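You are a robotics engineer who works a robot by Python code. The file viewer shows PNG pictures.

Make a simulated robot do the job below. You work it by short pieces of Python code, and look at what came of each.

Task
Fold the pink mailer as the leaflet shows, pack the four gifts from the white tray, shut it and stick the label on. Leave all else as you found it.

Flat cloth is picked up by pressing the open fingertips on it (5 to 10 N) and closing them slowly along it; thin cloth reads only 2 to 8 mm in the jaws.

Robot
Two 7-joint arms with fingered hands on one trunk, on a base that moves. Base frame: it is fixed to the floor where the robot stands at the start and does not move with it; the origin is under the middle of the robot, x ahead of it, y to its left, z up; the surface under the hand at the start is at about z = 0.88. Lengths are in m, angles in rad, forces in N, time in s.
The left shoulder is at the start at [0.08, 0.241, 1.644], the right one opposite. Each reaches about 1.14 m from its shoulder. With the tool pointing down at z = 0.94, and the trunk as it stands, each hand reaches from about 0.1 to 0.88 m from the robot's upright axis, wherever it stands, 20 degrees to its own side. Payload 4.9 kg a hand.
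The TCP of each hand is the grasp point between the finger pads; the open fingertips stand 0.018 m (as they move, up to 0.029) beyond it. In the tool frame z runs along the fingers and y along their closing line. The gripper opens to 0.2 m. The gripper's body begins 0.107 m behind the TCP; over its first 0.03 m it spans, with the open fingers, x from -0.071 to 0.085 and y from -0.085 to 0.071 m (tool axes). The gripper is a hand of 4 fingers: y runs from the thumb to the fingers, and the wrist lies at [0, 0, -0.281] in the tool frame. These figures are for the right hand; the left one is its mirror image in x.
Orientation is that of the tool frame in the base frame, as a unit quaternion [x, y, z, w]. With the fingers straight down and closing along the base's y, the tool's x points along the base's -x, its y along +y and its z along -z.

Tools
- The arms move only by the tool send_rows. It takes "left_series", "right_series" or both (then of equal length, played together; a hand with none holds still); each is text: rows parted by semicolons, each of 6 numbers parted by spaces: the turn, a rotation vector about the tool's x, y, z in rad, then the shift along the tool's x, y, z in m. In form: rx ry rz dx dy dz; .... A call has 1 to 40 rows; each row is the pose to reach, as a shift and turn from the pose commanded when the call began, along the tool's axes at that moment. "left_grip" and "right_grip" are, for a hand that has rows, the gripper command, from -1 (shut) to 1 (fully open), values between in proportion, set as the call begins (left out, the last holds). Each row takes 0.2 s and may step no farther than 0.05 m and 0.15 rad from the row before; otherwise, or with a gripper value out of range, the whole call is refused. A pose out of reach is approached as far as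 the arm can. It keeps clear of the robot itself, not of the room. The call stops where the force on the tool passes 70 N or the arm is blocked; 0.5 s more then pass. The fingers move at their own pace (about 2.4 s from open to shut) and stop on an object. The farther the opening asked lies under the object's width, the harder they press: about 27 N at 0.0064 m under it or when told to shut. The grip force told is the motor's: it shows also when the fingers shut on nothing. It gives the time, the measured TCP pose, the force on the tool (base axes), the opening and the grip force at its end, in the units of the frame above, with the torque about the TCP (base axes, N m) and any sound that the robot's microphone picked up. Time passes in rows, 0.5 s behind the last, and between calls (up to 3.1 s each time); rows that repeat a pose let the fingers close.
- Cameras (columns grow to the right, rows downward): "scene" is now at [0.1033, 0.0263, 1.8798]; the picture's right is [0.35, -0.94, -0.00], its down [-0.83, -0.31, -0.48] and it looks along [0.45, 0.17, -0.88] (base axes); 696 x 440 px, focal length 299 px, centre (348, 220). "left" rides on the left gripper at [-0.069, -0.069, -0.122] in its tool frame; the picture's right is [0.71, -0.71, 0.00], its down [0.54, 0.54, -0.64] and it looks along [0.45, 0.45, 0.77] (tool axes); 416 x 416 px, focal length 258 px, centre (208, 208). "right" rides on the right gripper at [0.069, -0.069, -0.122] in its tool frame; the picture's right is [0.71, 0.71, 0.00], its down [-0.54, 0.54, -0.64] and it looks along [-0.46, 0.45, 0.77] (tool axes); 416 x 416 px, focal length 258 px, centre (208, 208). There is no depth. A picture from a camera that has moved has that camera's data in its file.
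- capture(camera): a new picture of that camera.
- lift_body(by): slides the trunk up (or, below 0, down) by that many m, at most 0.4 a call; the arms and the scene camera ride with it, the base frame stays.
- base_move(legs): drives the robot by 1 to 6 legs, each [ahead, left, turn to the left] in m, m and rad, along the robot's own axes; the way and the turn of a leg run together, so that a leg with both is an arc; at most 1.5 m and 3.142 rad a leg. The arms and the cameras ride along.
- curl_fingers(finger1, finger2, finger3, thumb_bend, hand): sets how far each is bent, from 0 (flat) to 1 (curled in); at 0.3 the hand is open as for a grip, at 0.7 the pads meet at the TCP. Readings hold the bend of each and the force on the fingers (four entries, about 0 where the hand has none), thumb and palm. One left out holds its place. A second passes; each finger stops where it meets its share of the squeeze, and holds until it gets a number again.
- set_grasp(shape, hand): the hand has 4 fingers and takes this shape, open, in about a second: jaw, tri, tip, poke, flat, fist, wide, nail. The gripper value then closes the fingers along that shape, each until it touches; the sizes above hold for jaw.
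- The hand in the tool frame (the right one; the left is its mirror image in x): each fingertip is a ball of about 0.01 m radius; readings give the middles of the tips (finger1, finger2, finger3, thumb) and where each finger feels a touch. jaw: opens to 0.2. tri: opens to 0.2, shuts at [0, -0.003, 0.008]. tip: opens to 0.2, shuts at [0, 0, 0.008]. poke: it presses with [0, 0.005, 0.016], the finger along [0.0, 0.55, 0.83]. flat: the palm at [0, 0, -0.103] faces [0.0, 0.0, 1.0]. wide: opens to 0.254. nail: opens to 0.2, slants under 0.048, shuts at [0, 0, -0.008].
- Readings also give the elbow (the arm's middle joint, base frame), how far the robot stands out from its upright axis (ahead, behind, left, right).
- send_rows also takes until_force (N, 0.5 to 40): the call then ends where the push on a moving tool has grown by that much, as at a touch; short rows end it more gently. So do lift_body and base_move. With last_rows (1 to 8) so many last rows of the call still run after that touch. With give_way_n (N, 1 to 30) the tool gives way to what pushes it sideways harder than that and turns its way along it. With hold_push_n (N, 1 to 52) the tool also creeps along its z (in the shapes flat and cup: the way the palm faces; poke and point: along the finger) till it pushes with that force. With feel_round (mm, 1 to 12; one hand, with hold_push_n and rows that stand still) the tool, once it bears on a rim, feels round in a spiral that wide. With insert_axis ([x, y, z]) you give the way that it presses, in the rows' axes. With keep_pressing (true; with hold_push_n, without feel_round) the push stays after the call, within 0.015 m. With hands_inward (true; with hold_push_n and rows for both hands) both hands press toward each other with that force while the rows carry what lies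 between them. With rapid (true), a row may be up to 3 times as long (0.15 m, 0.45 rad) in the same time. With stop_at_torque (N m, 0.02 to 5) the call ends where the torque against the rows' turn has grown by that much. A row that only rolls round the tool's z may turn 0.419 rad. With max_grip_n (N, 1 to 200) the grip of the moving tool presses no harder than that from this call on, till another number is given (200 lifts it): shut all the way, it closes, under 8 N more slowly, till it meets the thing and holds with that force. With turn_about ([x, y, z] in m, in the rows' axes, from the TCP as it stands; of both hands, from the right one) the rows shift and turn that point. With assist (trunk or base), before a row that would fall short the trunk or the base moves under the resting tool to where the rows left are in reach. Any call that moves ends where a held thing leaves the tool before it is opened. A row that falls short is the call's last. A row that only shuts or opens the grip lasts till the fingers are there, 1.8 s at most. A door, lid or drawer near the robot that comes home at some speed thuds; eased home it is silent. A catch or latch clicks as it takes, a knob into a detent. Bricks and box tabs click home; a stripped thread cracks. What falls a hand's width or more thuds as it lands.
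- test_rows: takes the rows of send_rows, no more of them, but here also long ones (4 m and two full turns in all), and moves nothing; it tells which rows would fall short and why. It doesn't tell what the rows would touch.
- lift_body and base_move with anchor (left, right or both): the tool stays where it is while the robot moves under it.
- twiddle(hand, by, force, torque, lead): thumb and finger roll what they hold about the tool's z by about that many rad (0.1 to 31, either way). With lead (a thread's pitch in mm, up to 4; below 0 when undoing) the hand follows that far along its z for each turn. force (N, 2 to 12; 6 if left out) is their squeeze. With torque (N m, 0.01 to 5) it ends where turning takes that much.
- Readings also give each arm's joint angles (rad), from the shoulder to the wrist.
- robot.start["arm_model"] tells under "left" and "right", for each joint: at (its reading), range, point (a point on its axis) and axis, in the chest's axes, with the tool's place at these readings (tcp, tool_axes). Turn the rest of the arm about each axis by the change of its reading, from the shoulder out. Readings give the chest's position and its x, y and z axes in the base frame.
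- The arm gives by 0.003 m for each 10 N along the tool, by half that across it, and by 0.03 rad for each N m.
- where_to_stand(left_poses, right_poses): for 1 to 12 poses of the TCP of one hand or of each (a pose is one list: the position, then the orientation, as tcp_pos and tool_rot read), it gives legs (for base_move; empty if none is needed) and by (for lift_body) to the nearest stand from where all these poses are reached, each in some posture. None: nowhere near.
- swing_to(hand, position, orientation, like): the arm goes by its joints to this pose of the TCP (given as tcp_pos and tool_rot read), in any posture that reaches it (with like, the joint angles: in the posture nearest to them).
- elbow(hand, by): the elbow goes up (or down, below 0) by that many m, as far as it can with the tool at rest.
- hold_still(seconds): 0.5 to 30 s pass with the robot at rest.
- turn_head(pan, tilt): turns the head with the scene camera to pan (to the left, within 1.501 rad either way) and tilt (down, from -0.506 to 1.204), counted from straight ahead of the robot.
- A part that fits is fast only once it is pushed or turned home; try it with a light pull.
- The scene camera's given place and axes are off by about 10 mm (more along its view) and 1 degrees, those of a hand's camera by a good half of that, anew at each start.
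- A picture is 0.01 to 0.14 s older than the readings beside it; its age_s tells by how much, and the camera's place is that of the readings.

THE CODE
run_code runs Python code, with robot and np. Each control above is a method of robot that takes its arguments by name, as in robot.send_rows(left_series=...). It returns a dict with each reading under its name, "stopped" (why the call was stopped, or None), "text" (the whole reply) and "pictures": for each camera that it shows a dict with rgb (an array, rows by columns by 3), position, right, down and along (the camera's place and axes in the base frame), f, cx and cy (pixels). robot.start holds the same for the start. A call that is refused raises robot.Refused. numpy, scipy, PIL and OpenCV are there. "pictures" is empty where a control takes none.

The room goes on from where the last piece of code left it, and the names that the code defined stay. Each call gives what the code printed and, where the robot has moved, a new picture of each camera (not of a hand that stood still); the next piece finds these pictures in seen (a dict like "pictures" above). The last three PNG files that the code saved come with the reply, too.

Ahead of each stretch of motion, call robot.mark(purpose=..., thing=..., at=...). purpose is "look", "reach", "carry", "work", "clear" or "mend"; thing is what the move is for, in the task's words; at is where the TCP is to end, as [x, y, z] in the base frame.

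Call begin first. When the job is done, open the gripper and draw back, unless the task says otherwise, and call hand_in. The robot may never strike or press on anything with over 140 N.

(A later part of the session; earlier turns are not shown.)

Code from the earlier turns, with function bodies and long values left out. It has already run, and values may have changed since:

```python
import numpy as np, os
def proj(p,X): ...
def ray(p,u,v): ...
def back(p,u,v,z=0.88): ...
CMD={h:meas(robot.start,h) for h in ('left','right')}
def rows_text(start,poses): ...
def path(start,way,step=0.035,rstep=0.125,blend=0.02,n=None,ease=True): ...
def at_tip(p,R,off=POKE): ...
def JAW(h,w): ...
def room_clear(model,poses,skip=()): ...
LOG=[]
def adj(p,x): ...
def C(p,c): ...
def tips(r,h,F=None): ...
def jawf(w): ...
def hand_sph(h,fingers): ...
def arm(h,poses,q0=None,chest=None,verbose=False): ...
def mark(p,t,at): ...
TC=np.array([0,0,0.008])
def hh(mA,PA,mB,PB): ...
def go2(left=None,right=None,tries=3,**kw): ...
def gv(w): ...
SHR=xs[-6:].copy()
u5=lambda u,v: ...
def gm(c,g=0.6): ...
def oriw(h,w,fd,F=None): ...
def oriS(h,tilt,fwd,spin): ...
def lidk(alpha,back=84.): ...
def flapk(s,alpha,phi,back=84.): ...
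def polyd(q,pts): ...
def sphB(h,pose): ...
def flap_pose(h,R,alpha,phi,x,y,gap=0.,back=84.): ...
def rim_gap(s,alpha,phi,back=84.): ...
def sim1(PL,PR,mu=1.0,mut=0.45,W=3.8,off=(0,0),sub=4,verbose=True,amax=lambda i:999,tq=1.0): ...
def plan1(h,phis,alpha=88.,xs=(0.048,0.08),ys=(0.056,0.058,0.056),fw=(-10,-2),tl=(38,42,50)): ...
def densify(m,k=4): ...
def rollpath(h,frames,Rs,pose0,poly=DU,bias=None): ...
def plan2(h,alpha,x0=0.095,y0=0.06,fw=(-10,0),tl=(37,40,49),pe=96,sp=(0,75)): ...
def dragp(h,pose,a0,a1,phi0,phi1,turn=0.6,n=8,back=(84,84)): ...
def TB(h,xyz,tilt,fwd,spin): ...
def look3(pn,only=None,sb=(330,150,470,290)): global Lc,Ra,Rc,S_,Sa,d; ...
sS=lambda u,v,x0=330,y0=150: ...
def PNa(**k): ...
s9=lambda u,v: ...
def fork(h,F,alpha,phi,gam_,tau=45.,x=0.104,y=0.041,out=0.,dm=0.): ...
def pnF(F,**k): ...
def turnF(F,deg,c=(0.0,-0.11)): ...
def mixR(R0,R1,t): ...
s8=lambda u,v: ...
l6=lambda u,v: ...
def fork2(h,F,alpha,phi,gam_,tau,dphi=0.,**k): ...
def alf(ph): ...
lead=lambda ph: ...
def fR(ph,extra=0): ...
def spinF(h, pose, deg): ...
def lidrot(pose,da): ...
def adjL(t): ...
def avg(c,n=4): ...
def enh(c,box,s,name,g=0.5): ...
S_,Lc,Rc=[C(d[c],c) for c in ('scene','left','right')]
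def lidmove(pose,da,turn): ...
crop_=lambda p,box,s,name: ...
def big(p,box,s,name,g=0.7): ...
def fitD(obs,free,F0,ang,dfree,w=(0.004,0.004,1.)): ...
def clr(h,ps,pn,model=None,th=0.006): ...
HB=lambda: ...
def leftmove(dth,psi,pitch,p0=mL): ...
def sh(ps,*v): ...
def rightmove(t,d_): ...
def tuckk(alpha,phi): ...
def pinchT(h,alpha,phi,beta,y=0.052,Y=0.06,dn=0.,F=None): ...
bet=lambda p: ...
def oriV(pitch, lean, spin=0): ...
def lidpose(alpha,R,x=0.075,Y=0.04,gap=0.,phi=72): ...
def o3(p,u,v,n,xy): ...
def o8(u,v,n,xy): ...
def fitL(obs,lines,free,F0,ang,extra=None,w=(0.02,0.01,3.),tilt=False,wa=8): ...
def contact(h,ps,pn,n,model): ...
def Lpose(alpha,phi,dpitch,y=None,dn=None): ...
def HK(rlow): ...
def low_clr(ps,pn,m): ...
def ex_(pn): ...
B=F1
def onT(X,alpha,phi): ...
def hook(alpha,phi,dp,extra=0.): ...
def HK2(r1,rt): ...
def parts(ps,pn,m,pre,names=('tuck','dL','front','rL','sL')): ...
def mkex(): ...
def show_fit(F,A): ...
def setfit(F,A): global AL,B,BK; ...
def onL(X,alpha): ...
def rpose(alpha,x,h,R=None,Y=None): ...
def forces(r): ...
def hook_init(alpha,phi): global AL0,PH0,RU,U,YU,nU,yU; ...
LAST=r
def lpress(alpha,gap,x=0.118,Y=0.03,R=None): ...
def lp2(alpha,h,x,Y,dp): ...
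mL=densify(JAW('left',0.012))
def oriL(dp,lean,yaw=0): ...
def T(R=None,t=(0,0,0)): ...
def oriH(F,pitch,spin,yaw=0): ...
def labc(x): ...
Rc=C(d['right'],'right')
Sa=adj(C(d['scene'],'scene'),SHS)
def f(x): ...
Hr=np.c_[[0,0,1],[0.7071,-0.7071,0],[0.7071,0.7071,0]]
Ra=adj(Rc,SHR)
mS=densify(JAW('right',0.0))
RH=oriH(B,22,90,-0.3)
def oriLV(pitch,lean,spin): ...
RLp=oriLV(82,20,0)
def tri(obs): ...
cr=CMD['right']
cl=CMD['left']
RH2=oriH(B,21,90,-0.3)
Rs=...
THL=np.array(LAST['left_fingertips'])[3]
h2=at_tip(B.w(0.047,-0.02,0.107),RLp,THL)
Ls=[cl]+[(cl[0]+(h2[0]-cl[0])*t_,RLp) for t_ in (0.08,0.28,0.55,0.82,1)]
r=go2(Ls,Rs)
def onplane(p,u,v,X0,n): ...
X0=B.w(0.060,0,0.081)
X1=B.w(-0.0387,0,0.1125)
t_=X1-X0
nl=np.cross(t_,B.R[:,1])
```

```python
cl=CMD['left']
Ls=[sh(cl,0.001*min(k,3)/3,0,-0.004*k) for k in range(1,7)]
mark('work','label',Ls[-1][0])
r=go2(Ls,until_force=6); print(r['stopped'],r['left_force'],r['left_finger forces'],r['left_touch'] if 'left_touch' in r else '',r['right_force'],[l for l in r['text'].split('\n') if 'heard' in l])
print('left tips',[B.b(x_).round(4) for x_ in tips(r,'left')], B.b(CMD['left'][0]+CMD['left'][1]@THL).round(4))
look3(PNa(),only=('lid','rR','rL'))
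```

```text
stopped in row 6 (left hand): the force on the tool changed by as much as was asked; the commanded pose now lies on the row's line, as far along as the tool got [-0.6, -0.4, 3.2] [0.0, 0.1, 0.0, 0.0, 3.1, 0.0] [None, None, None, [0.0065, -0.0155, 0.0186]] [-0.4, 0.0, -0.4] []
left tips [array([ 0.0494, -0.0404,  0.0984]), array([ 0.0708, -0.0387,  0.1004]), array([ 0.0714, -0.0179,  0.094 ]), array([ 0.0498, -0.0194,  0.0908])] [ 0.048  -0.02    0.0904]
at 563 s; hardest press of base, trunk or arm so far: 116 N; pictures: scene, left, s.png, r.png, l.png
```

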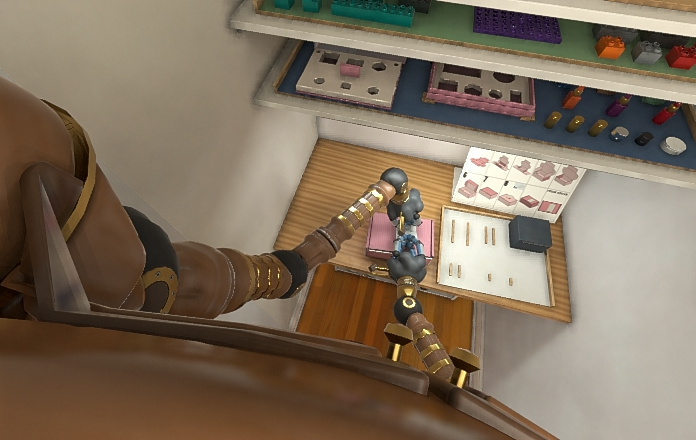

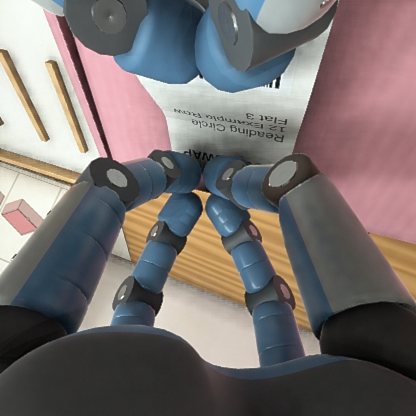

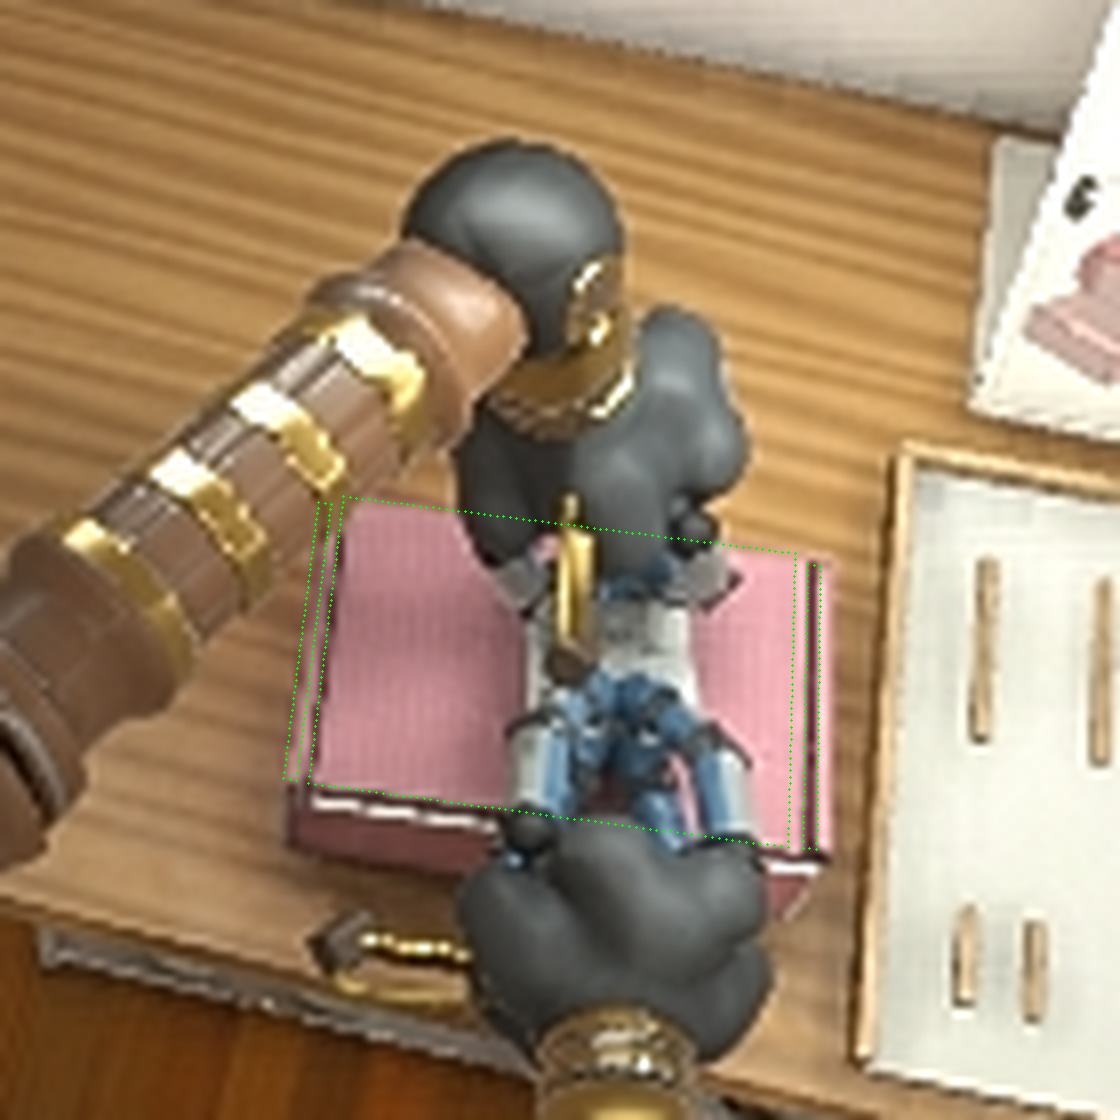

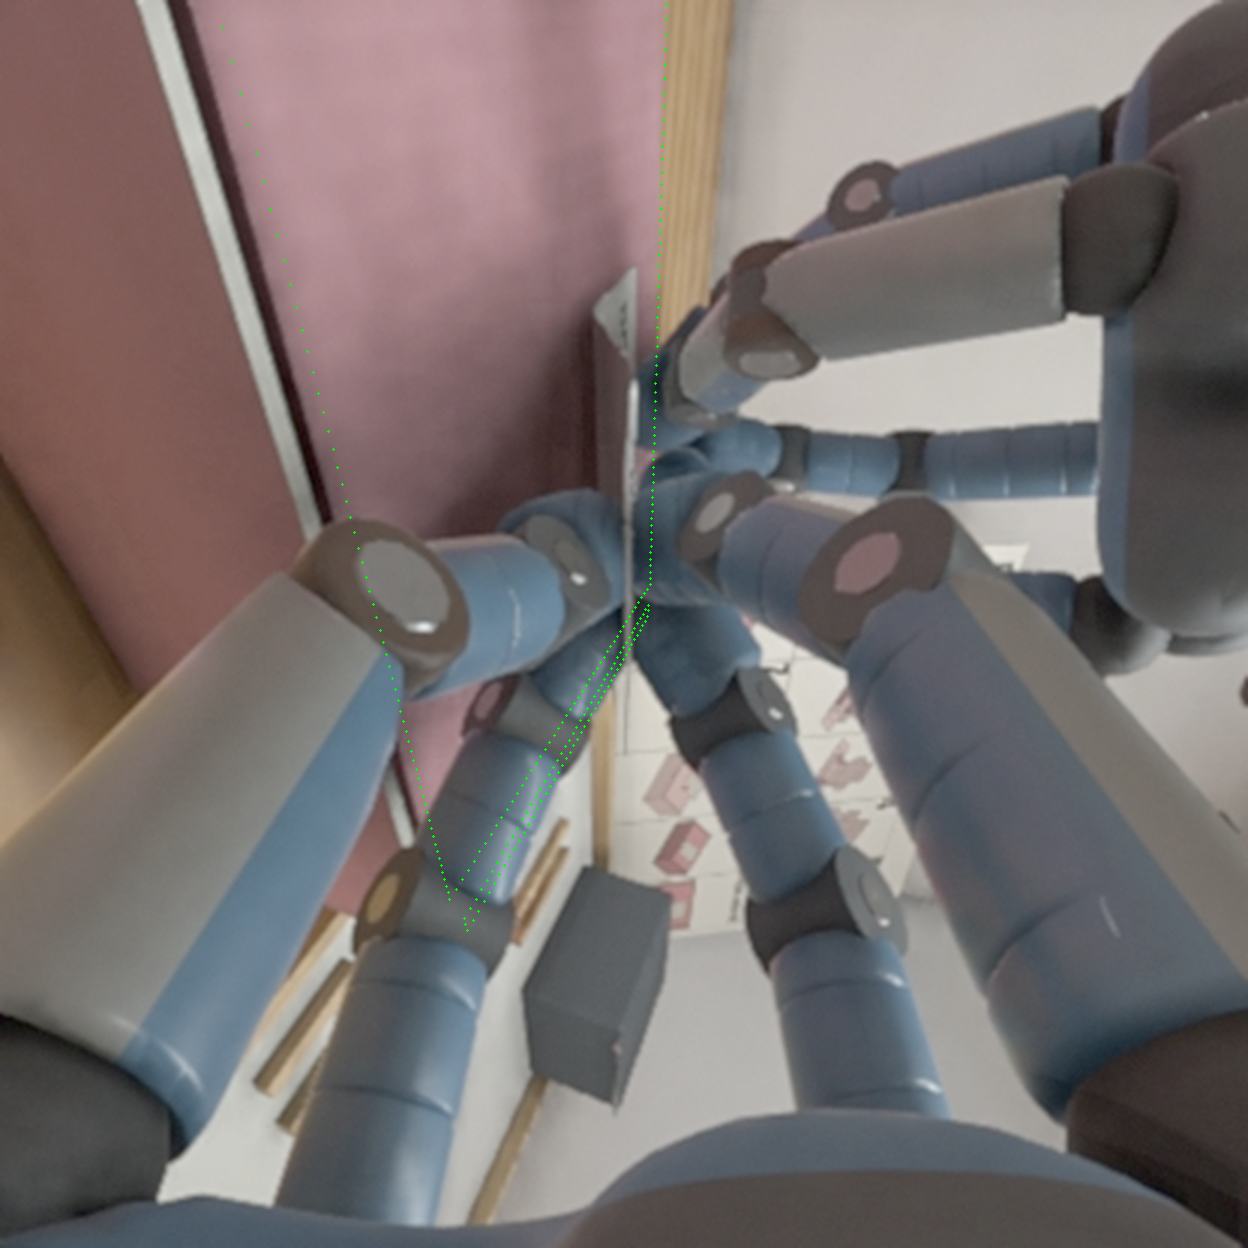

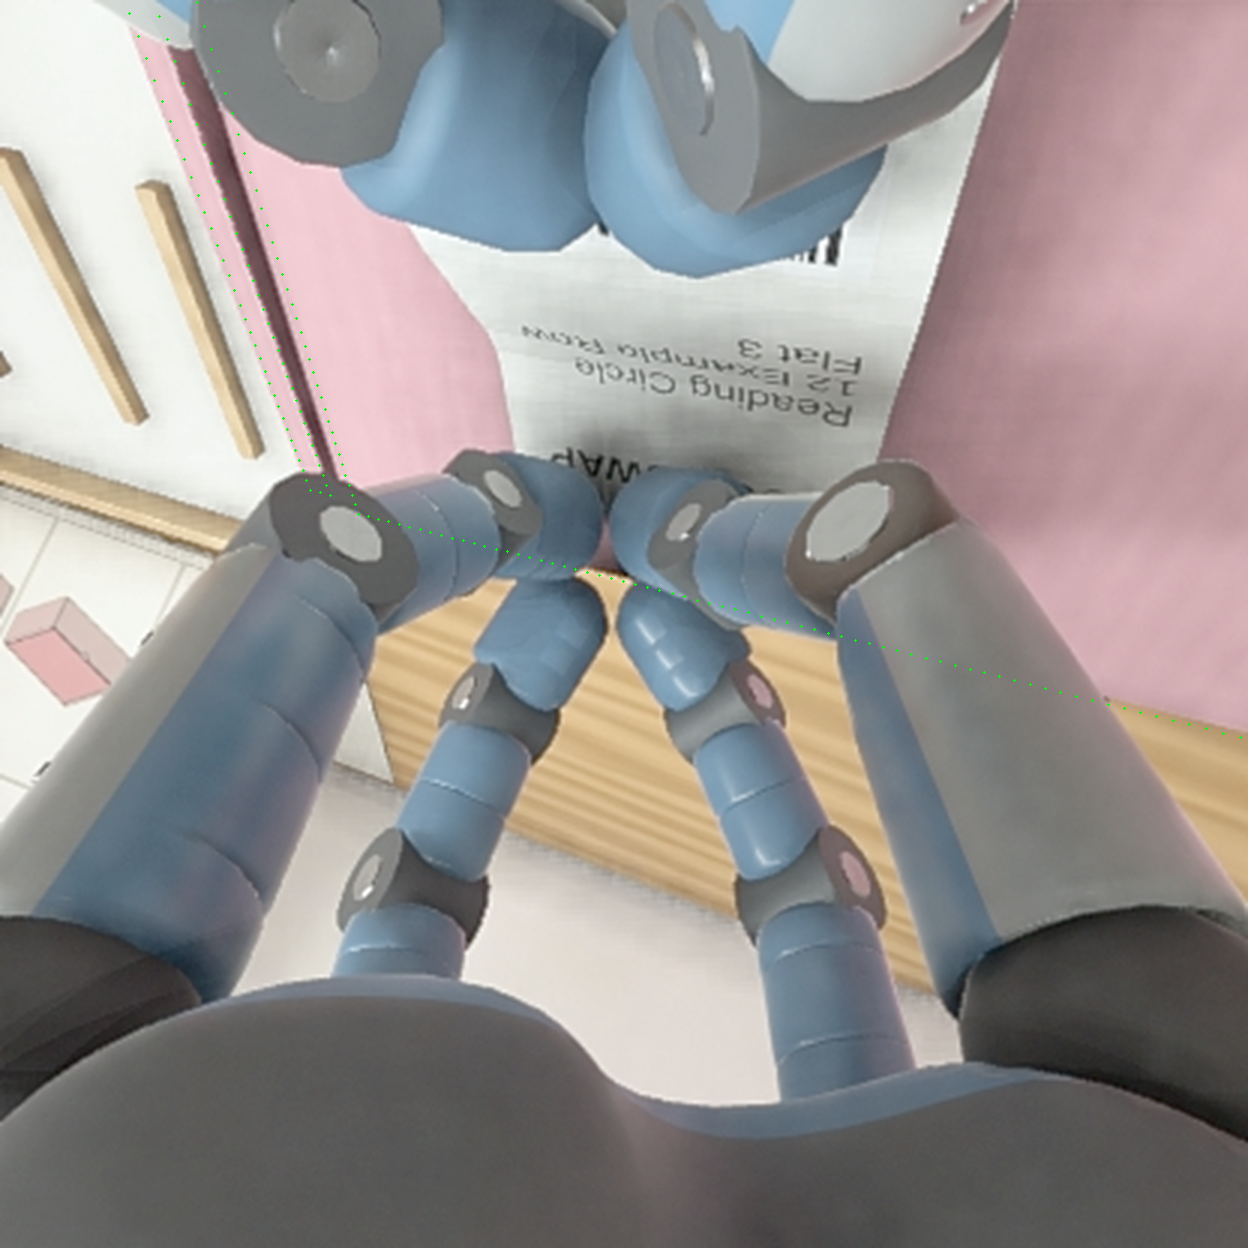

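```python
cl=CMD['left']; cr=CMD['right']
Ls=[sh(cl,0,0,-0.002),sh(cl,0,0,-0.004)]
Rs=[sh(cr,*v) for v in ((0,0,0.002),(-0.001,0,0.003),(-0.006,0,0.003),(-0.016,0,0.003),(-0.03,0,0.003),(-0.048,-0.002,0.005))]
park=(sh(cr,-0.085,-0.12,0.03)[0],oriH(B,22,90,12))
Rs+=path(Rs[-1],[sh(cr,-0.08,-0.02,0.015),park],step=0.028,blend=0.03)
mO=densify(JAW('right',0.018)); pn=PNa()
print([min(clr('right',ps,pn,mO,0.03).values(),default=None) for ps in Rs]); a_=arm('right',Rs); print(a_,room_clear(mO,Rs),hh(mL,Ls,mO,Rs))
print(hh(mL,[sh(cl,-0.095,0,0.02),sh(cl,-0.095,0,0)],mO,[park]))
t_=robot.test_rows(right_series=rows_text(cr,Rs))['text']; print(t_); assert 'every row' in t_
assert min(min(clr('right',ps,pn,mO,0.03).values(),default=1) for ps in Rs)>0.001
mark('clear','label',Rs[-1][0])
r=go2(Ls,Rs,right_grip=gv(0.018)); print(r['stopped'],r['left_force'],r['left_finger forces'],r['right_force'],[l for l in r['text'].split('\n') if 'heard' in l])
print('left tips',[B.b(x_).round(4) for x_ in tips(r,'left')])
look3(PNa(),only=('lid','rR','rL'))
```

```text
[0.0041, 0.005, 0.0044, 0.0034, 0.0077, 0.0147, 0.0233, None, None, None, None, None]
{'margin': (0.52, 2, 11), 'err': np.float64(0.0001), 'wall': np.float64(0.184), 'furn': np.float64(0.218), 'q': array([-1.07, -0.63,  0.43,  1.71,  1.58,  0.17, -0.45])} {} (0.01, 'cam', 'f1p', 1)
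(0.062, 'f1p', 'f1m', 0)
every row is in reach
right fingertips at the last pose, as now bent (base frame): [[0.53, -0.142, 1.031], [0.536, -0.156, 1.031], [0.532, -0.159, 1.017], [0.526, -0.146, 1.017]]
None [1.0, 0.3, 12.3] [0.0, 0.0, 0.0, 0.1, 11.5, 0.0] [-0.1, 0.7, 0.5] []
left tips [array([ 0.0491, -0.0401,  0.0975]), array([ 0.0705, -0.0383,  0.0995]), array([ 0.0711, -0.0175,  0.0931]), array([ 0.0494, -0.0191,  0.0899])]
at 567 s; hardest press of base, trunk or arm so far: 116 N; pictures: scene, right, s.png, r.png, l.png
```

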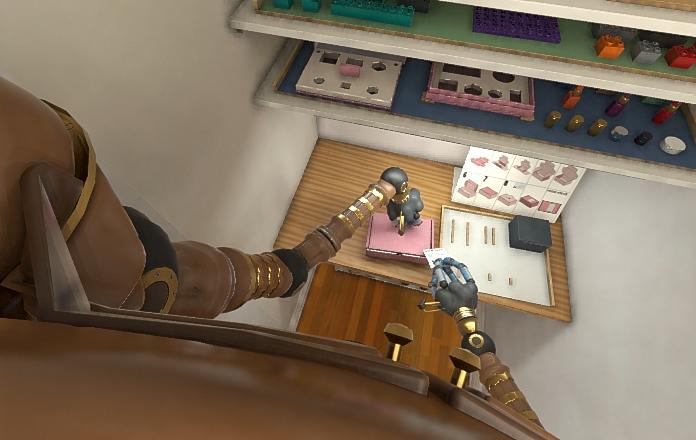

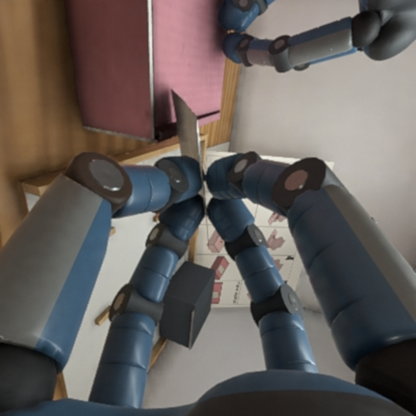

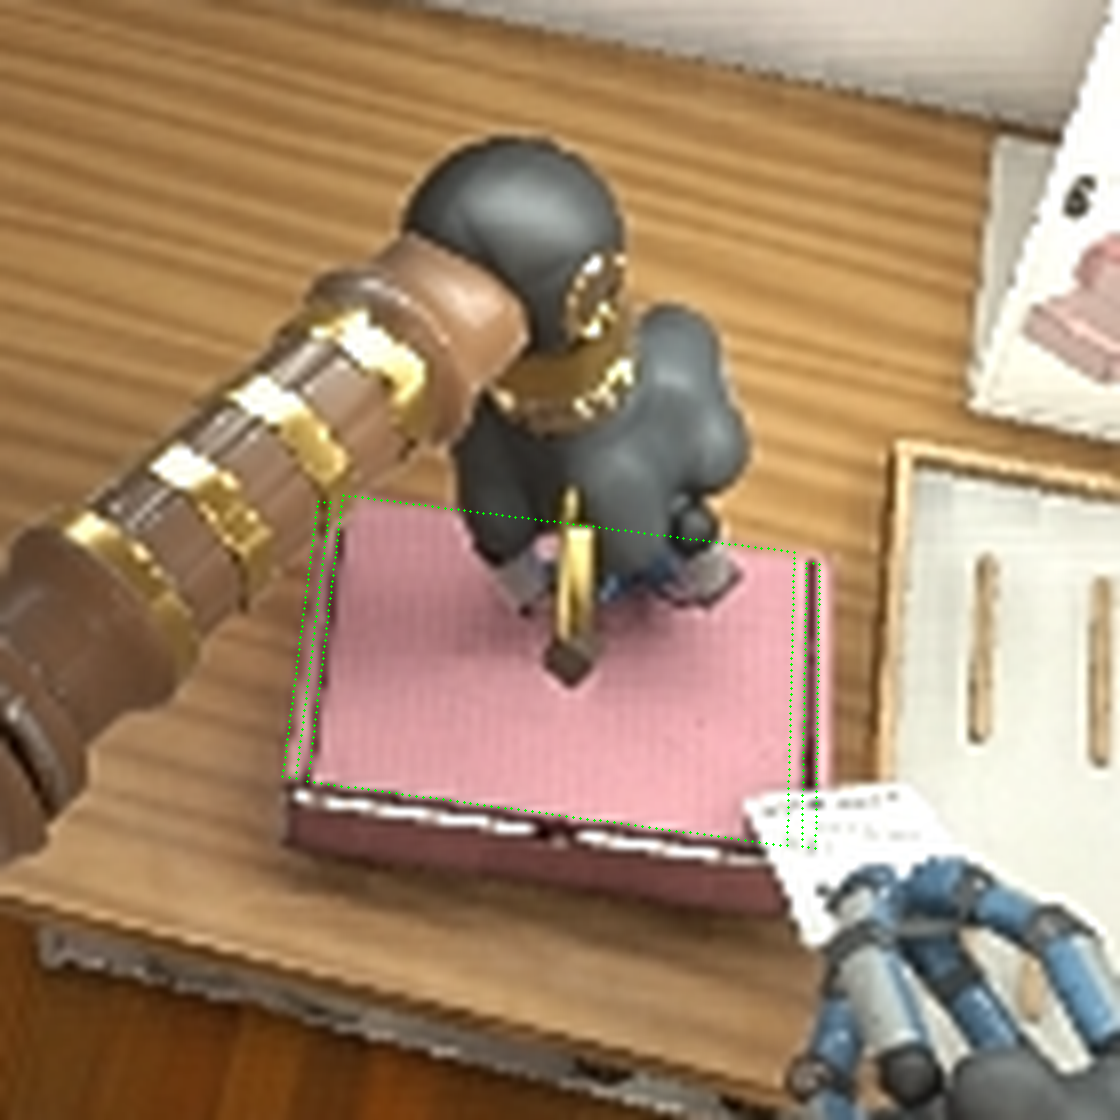

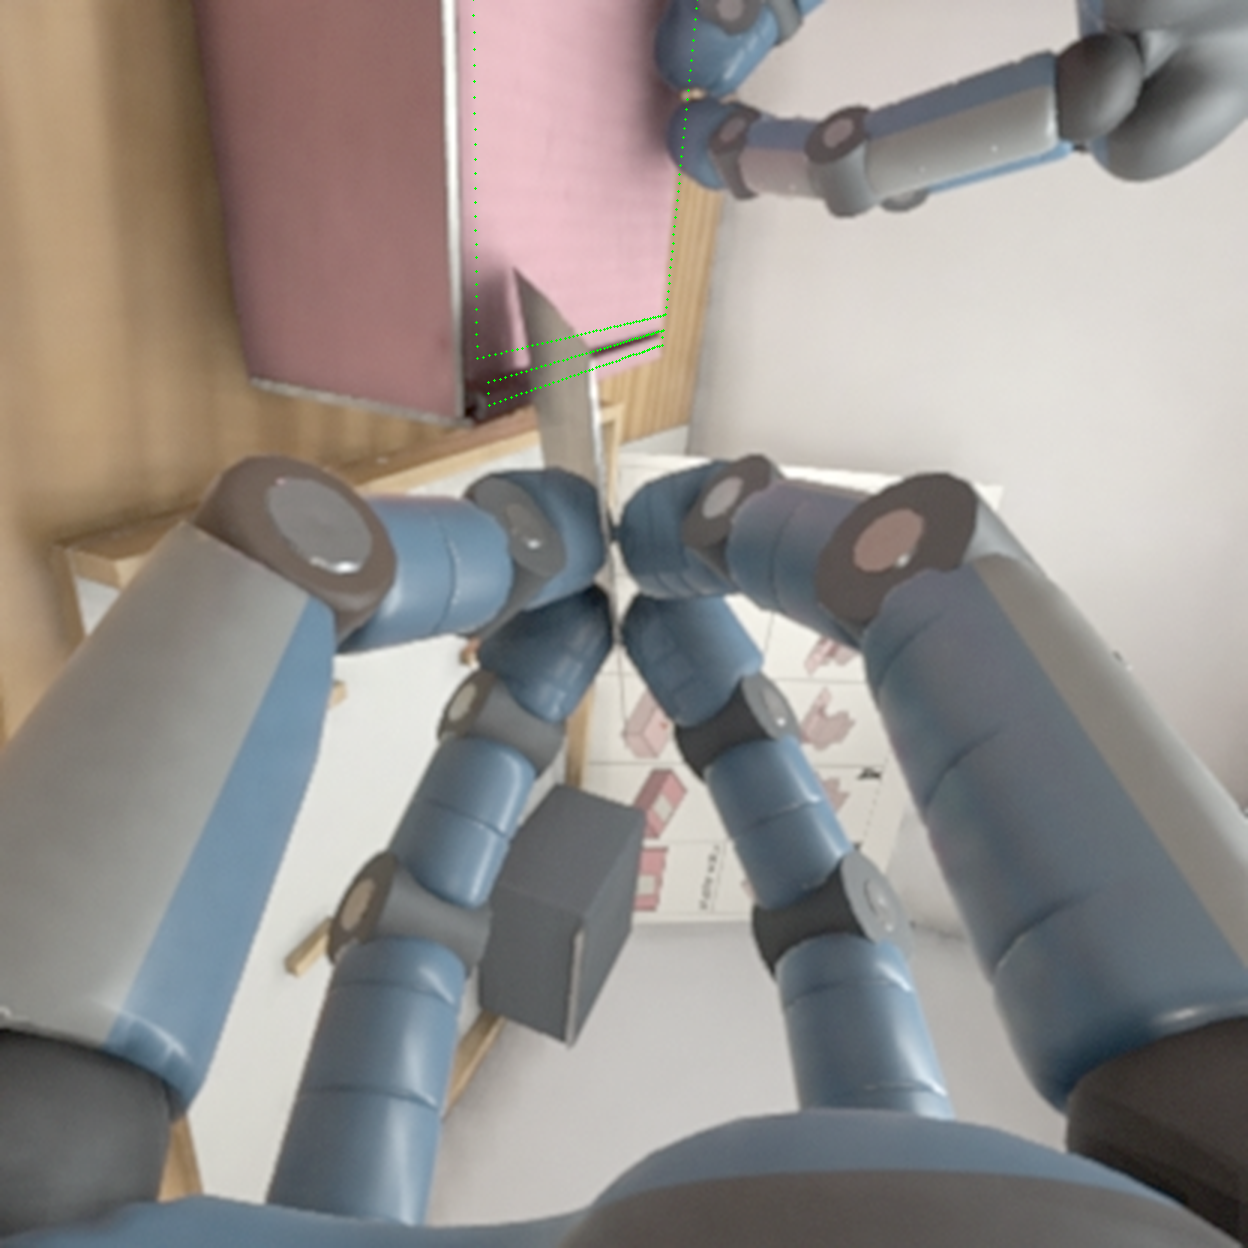

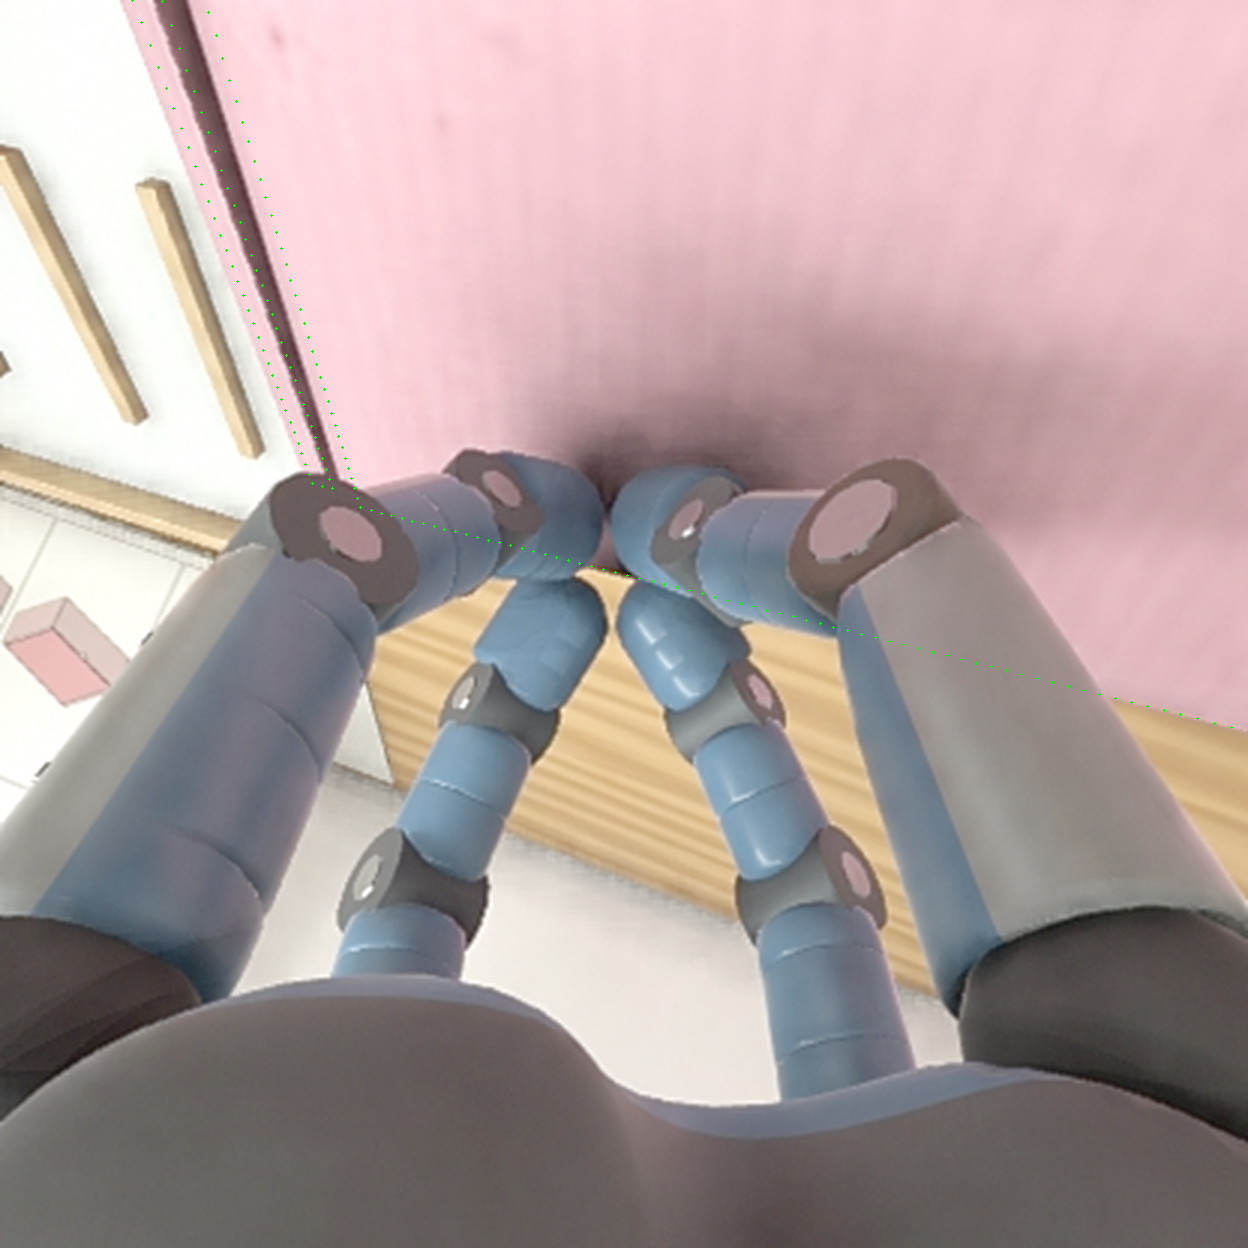

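```python
print(r['text'])
print([B.b(x_).round(4) for x_ in tips(r,'right')])
big(Rc,(150,75,250,245),7,'t.png',0.8)
big(Sa,(410,235,470,295),16,'u.png',1.2)
```

```text
time: 566.6
left_tcp_pos: [0.6831, -0.0044, 0.984]
left_tool_rot: [0.854, 0.486, 0.019, 0.184]
left_force: [1.0, 0.3, 12.3]
left_moment: [0.1, 0.08, 0.01]
left_grip_width: 0.0119
left_grip_force: 0.0
left_shape: jaw
left_bend: [0.67, 0.68, 0.68, 0.68]
left_finger forces: [0.0, 0.0, 0.0, 0.1, 11.5, 0.0]
left_fingertips: [[-0.0157, 0.0002, 0.0081], [0.0002, 0.0148, 0.0087], [0.0161, 0.0, 0.0078], [0.0004, -0.0153, 0.0082]]
left_touch: [-, -, -, [0.0058, -0.0151, 0.0185]]
left_joint angles: [0.073, 0.286, -0.494, 1.271, 0.34, -1.21, -0.183]
left_elbow: [0.2447, 0.2328, 1.3083]
right_tcp_pos: [0.5237, -0.1541, 1.026]
right_tool_rot: [0.679, 0.476, 0.55, 0.097]
right_force: [-0.1, 0.7, 0.5]
right_moment: [0.02, -0.01, -0.05]
right_grip_width: 0.0152
right_grip_force: 0.6
right_shape: jaw
right_bend: [0.69, 0.69, 0.7, 0.67]
right_finger forces: [0.1, 0.0, 0.8, 0.0, 0.7, 0.0]
right_fingertips: [[0.0131, -0.0001, 0.0072], [-0.0005, 0.0138, 0.0074], [-0.0131, -0.0018, 0.0062], [0.0005, -0.0159, 0.0073]]
right_touch: [-, -, [-0.0064, 0.0012, 0.0063], [0.0037, -0.0097, 0.0071]]
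right_joint angles: [-1.058, -0.628, 0.429, 1.709, 1.536, 0.145, -0.421]
right_elbow: [-0.0199, -0.4512, 1.3424]
left joints allow a turn about the tool's z of: [4.014, -3.316]
right joints allow a turn about the tool's z of: [3.316, -5.411]
trunk travel left (down, up): [-0.743, 0.097]
robot x, y, heading: [0.0013, 0.0, -0.001]
stands out: [0.739, 0.3, 0.323, 0.544]
chest position: [0.003, -0.0017, 1.7257]
chest axes: [[1.0, 0.0, -0.0018], [0.0, 1.0, 0.001], [0.0018, -0.001, 1.0]]
head pan, tilt: [0.354, 1.073]
hardest press of base, trunk or arm so far: 116 N
stops so far: 2, the hardest at 78 N
[array([-0.1217, -0.126 ,  0.1505]), array([-0.1173, -0.1449,  0.1506]), array([-0.1262, -0.1447,  0.1326]), array([-0.1295, -0.1254,  0.1319])]
at 567 s; hardest press of base, trunk or arm so far: 116 N; pictures: t.png, u.png
```

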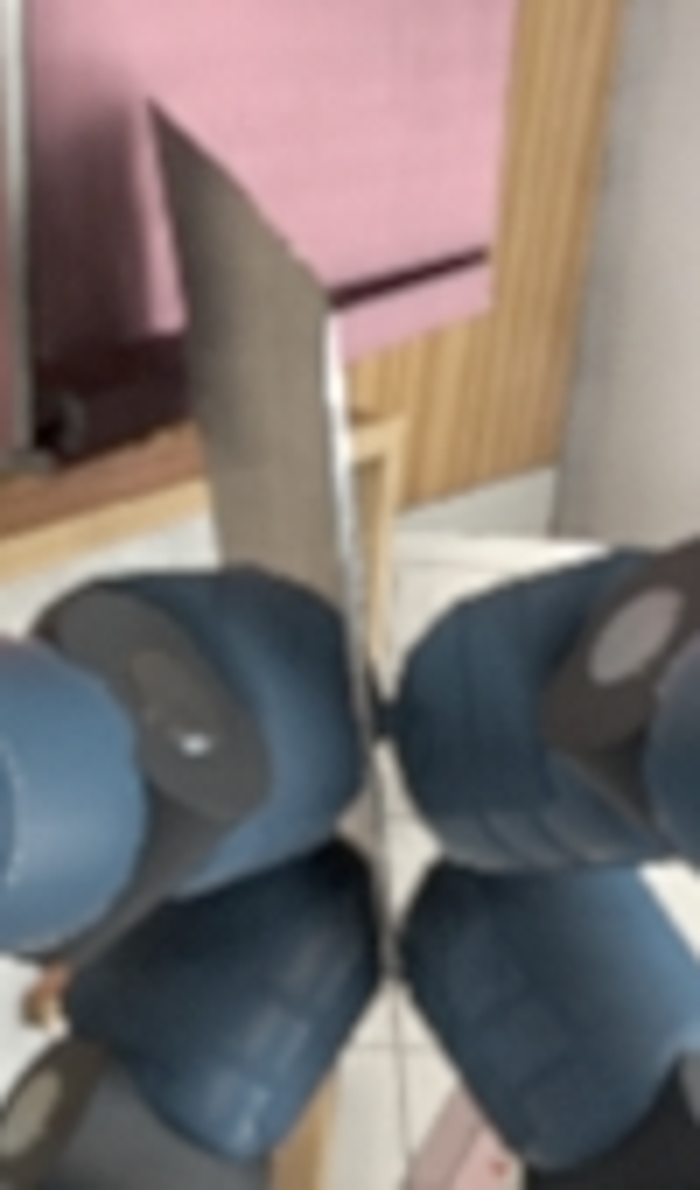

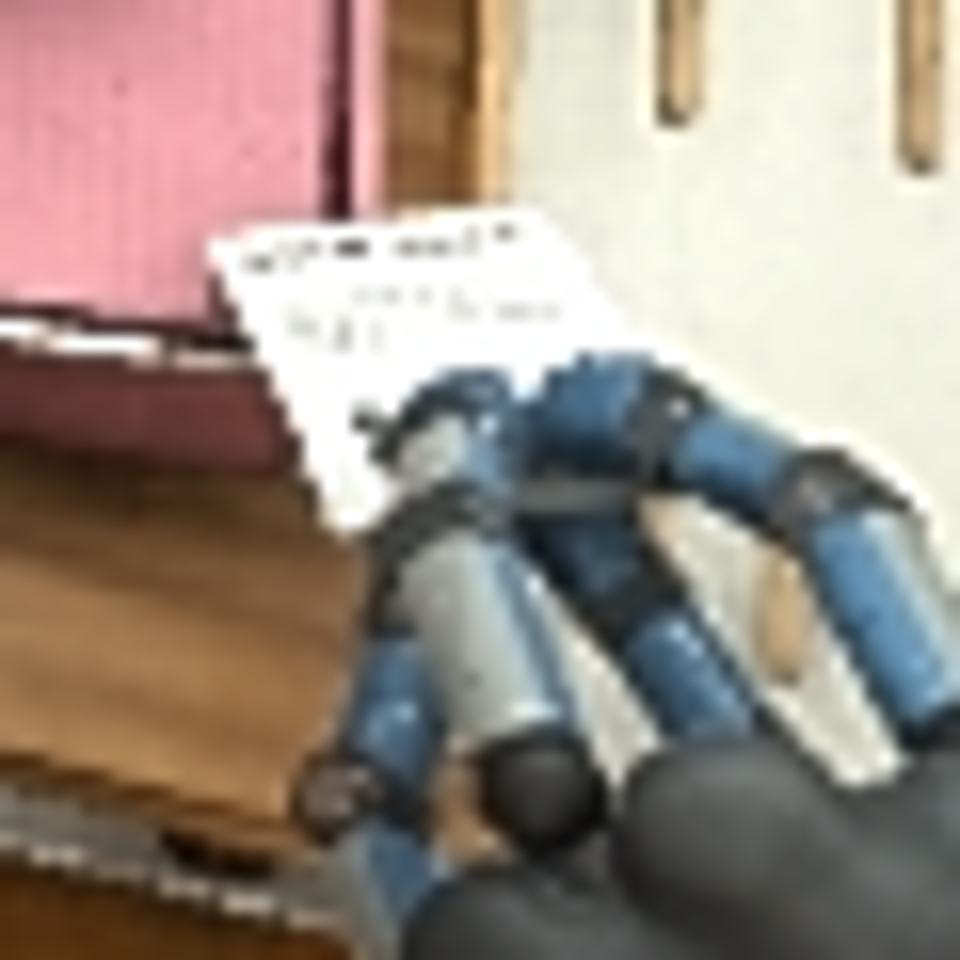

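```python
cl=CMD['left']; cr=CMD['right']
mU=densify(hand_sph('right',[jawf(0.05),jawf(0.05),jawf(0.008),jawf(0.008)]))
pl=at_tip(B.w(-0.038,-0.016,0.1125),RH2,TC)
TL=np.array(LAST['left_fingertips'])
for pt,ln in ((82,20),(90,20),(90,10),(94,12),(98,12),(94,5)):
    R=oriLV(pt,ln,0); off=(B.R.T@R@TL.T).T; i=off[:,2].argmin()
    ps=at_tip(B.w(0.047,-0.02,0.09),R,TL[i]); hv=sh(ps,0,0,0.045); a_=arm('left',[hv,ps])
    print(pt,ln,i,(off-off[i]).round(3).tolist(),hh(mL,[ps],mU,[pl]),hh(mL,[sh(ps,-0.03,0,0)],mU,[pl]),a_['margin'],a_['furn'],room_clear(mL,[hv]))
# segment kinks from the earlier hover picture
Rh=adj(C(LOG[-4]['right'],'right'),SHR) if isinstance(LOG[-4],dict) and 'right' in LOG[-4] else None
print(len(LOG), type(LOG[-1]), list(LOG[-1].keys())[:6] if isinstance(LOG[-1],dict) else '')
for u,v in ((577,268),(637,372)): print(onplane(Rh,u/3,v/3,B.w(0,0.018,0),B.R[:,1]))
Rp=adj(C(LOG[-2]['right'],'right'),SHR)
for u,v in ((634,268),(594,310),(636,380)): print(onplane(Rp,u/3,v/3,B.w(0,0.016,0),B.R[:,1]))
```

```text
82 20 3 [[-0.0, -0.021, 0.008], [0.021, -0.019, 0.01], [0.022, 0.001, 0.003], [0.0, 0.0, 0.0]] (0.008, 'cam', 'f1p', 0) (-0.006, 'thp', 'f1d', 0) (0.69, 6, 0) 0.049 {}
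90 20 3 [[-0.0, -0.021, 0.008], [0.021, -0.02, 0.007], [0.022, 0.0, 0.0], [0.0, 0.0, 0.0]] (0.024, 'cam', 'f1p', 0) (0.002, 'thp', 'f1d', 0) (0.61, 6, 0) 0.043 {}
90 10 3 [[-0.0, -0.022, 0.004], [0.021, -0.021, 0.003], [0.022, 0.0, 0.0], [0.0, 0.0, 0.0]] (0.029, 'thp', 'f1d', 0) (0.0, 'thp', 'f1d', 0) (0.53, 6, 0) 0.032 {'shelf': (0.035, 'wrist', 0)}
94 12 2 [[-0.022, -0.022, 0.006], [-0.001, -0.021, 0.004], [0.0, 0.0, 0.0], [-0.022, -0.0, 0.001]] (0.012, 'thm', 'f1d', 0) (-0.017, 'thm', 'f1d', 0) (0.49, 6, 0) 0.034 {'shelf': (0.037, 'wrist', 0)}
98 12 2 [[-0.022, -0.022, 0.007], [-0.001, -0.021, 0.004], [0.0, 0.0, 0.0], [-0.022, 0.0, 0.003]] (0.017, 'thm', 'f1d', 0) (-0.013, 'thm', 'f1d', 0) (0.46, 6, 0) 0.031 {'shelf': (0.038, 'wrist', 0)}
94 5 2 [[-0.022, -0.022, 0.003], [-0.001, -0.022, 0.001], [0.0, 0.0, 0.0], [-0.022, -0.0, 0.001]] (0.013, 'thm', 'f1d', 0) (-0.015, 'thm', 'f1d', 0) (0.44, 6, 0) 0.029 {'shelf': (0.033, 'wrist', 0)}
182 <class 'dict'> ['scene', 'left', 'right', 'r']
[0.054  0.018  0.0829]
[-0.0121  0.018   0.1268]
[0.0595 0.016  0.0781]
[0.0218 0.016  0.0818]
[-0.0152  0.016   0.1065]
at 567 s; hardest press of base, trunk or arm so far: 116 N; pictures: none, as the robot has not moved
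```

```python
RLp=oriLV(87,20,0); THL=TL[3]
h1=at_tip(B.w(0.05,-0.012,0.142),RLp,THL)
Ls=path(cl,[sh(cl,0,0,0.025),h1],n=5,blend=0.01)
hov=at_tip(B.w(-0.0335,-0.016,0.144),RH,TC)
Rs=[sh(cr,0,0,0.002),sh(cr,0,0,0.008)]
Rs+=path(Rs[-1],[(sh(cr,0.008,0.02,0.022)[0],mixR(cr[1],RH,0.2)),sh(hov,-0.025,-0.01,0.01),hov],step=0.024,blend=0.025)
mLab2=(np.r_[mS[0],[np.r_[Hr@np.array([-0.004+0.113*a,-0.043+0.0755*b,-0.018*max(0,a-0.33)/0.67]),0.002] for a in np.linspace(0,1,12) for b in np.linspace(0,1,8)]],list(mS[1])+['lab']*96)
g=hh(mL,Ls,mLab2,Rs); a_=arm('left',Ls); print(len(Rs),g,a_,room_clear(mL,Ls),arm('right',Rs)); print([min(clr('right',ps,pn,mLab2,0.05).values(),default=None) for ps in Rs])
t_=robot.test_rows(left_series=rows_text(cl,Ls+[Ls[-1]]*(len(Rs)-len(Ls))),right_series=rows_text(cr,Rs))['text']; print(t_)
assert 'every row' in t_ and g[0]>0.012 and a_['furn']>0.03
mark('mend','label',hov[0])
r=go2(Ls,Rs,right_grip=-1); print(r['stopped'],r['left_force'],r['right_force'],r['right_grip_width'],r['right_grip_force'],r['right_finger forces'],r['right_fingertips'])
print('right tips',[B.b(x_).round(4) for x_ in tips(r,'right')]); print('left tips',[B.b(x_).round(4) for x_ in tips(r,'left')])
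look3(PNa(),only=('lid','rR','rL'))
```

```text
10 (0.027, 'thm', 'lab', 9) {'margin': (0.61, 6, 4), 'err': np.float64(0.0), 'wall': np.float64(0.115), 'furn': np.float64(0.036), 'q': array([ 0.1 ,  0.33, -0.48,  1.34,  0.41, -1.39, -0.2 ])} {'shelf': (0.039, 'wrist', 4)} {'margin': (0.51, 2, 2), 'err': np.float64(0.0001), 'wall': np.float64(0.176), 'furn': np.float64(0.243), 'q': array([-1.17, -0.31,  0.37,  1.57,  1.96,  0.55, -0.87])}
[0.0058, 0.0118, 0.018, 0.0234, 0.0228, 0.0218, 0.021, 0.0177, 0.0115, 0.0074]
every row is in reach
left fingertips at the last pose, as now bent (base frame): [[0.675, -0.012, 1.029], [0.696, -0.006, 1.03], [0.692, 0.014, 1.023], [0.671, 0.008, 1.022]]
right fingertips at the last pose, as now bent (base frame): [[0.591, -0.004, 1.034], [0.595, -0.024, 1.034], [0.587, -0.023, 1.015], [0.583, -0.005, 1.014]]
None [-0.2, 0.0, 0.1] [-0.2, -0.5, -1.0] 0.0143 10.0 [0.0, 0.1, 7.2, 0.1, 0.1, 0.1] [[0.0099, -0.0015, 0.005], [-0.0012, 0.0094, 0.005], [-0.0106, -0.0017, 0.0057], [-0.0011, -0.0137, 0.0065]]
right tips [array([-0.0342, -0.0069,  0.1494]), array([-0.0343, -0.0224,  0.1493]), array([-0.0391, -0.0212,  0.1356]), array([-0.039 , -0.006 ,  0.1336])]
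left tips [array([ 0.0497, -0.032 ,  0.1465]), array([ 0.0712, -0.0309,  0.1466]), array([ 0.0719, -0.0102,  0.1401]), array([ 0.0496, -0.0102,  0.1382])]
at 569 s; hardest press of base, trunk or arm so far: 116 N; pictures: scene, right, left, s.png, r.png, l.png
```

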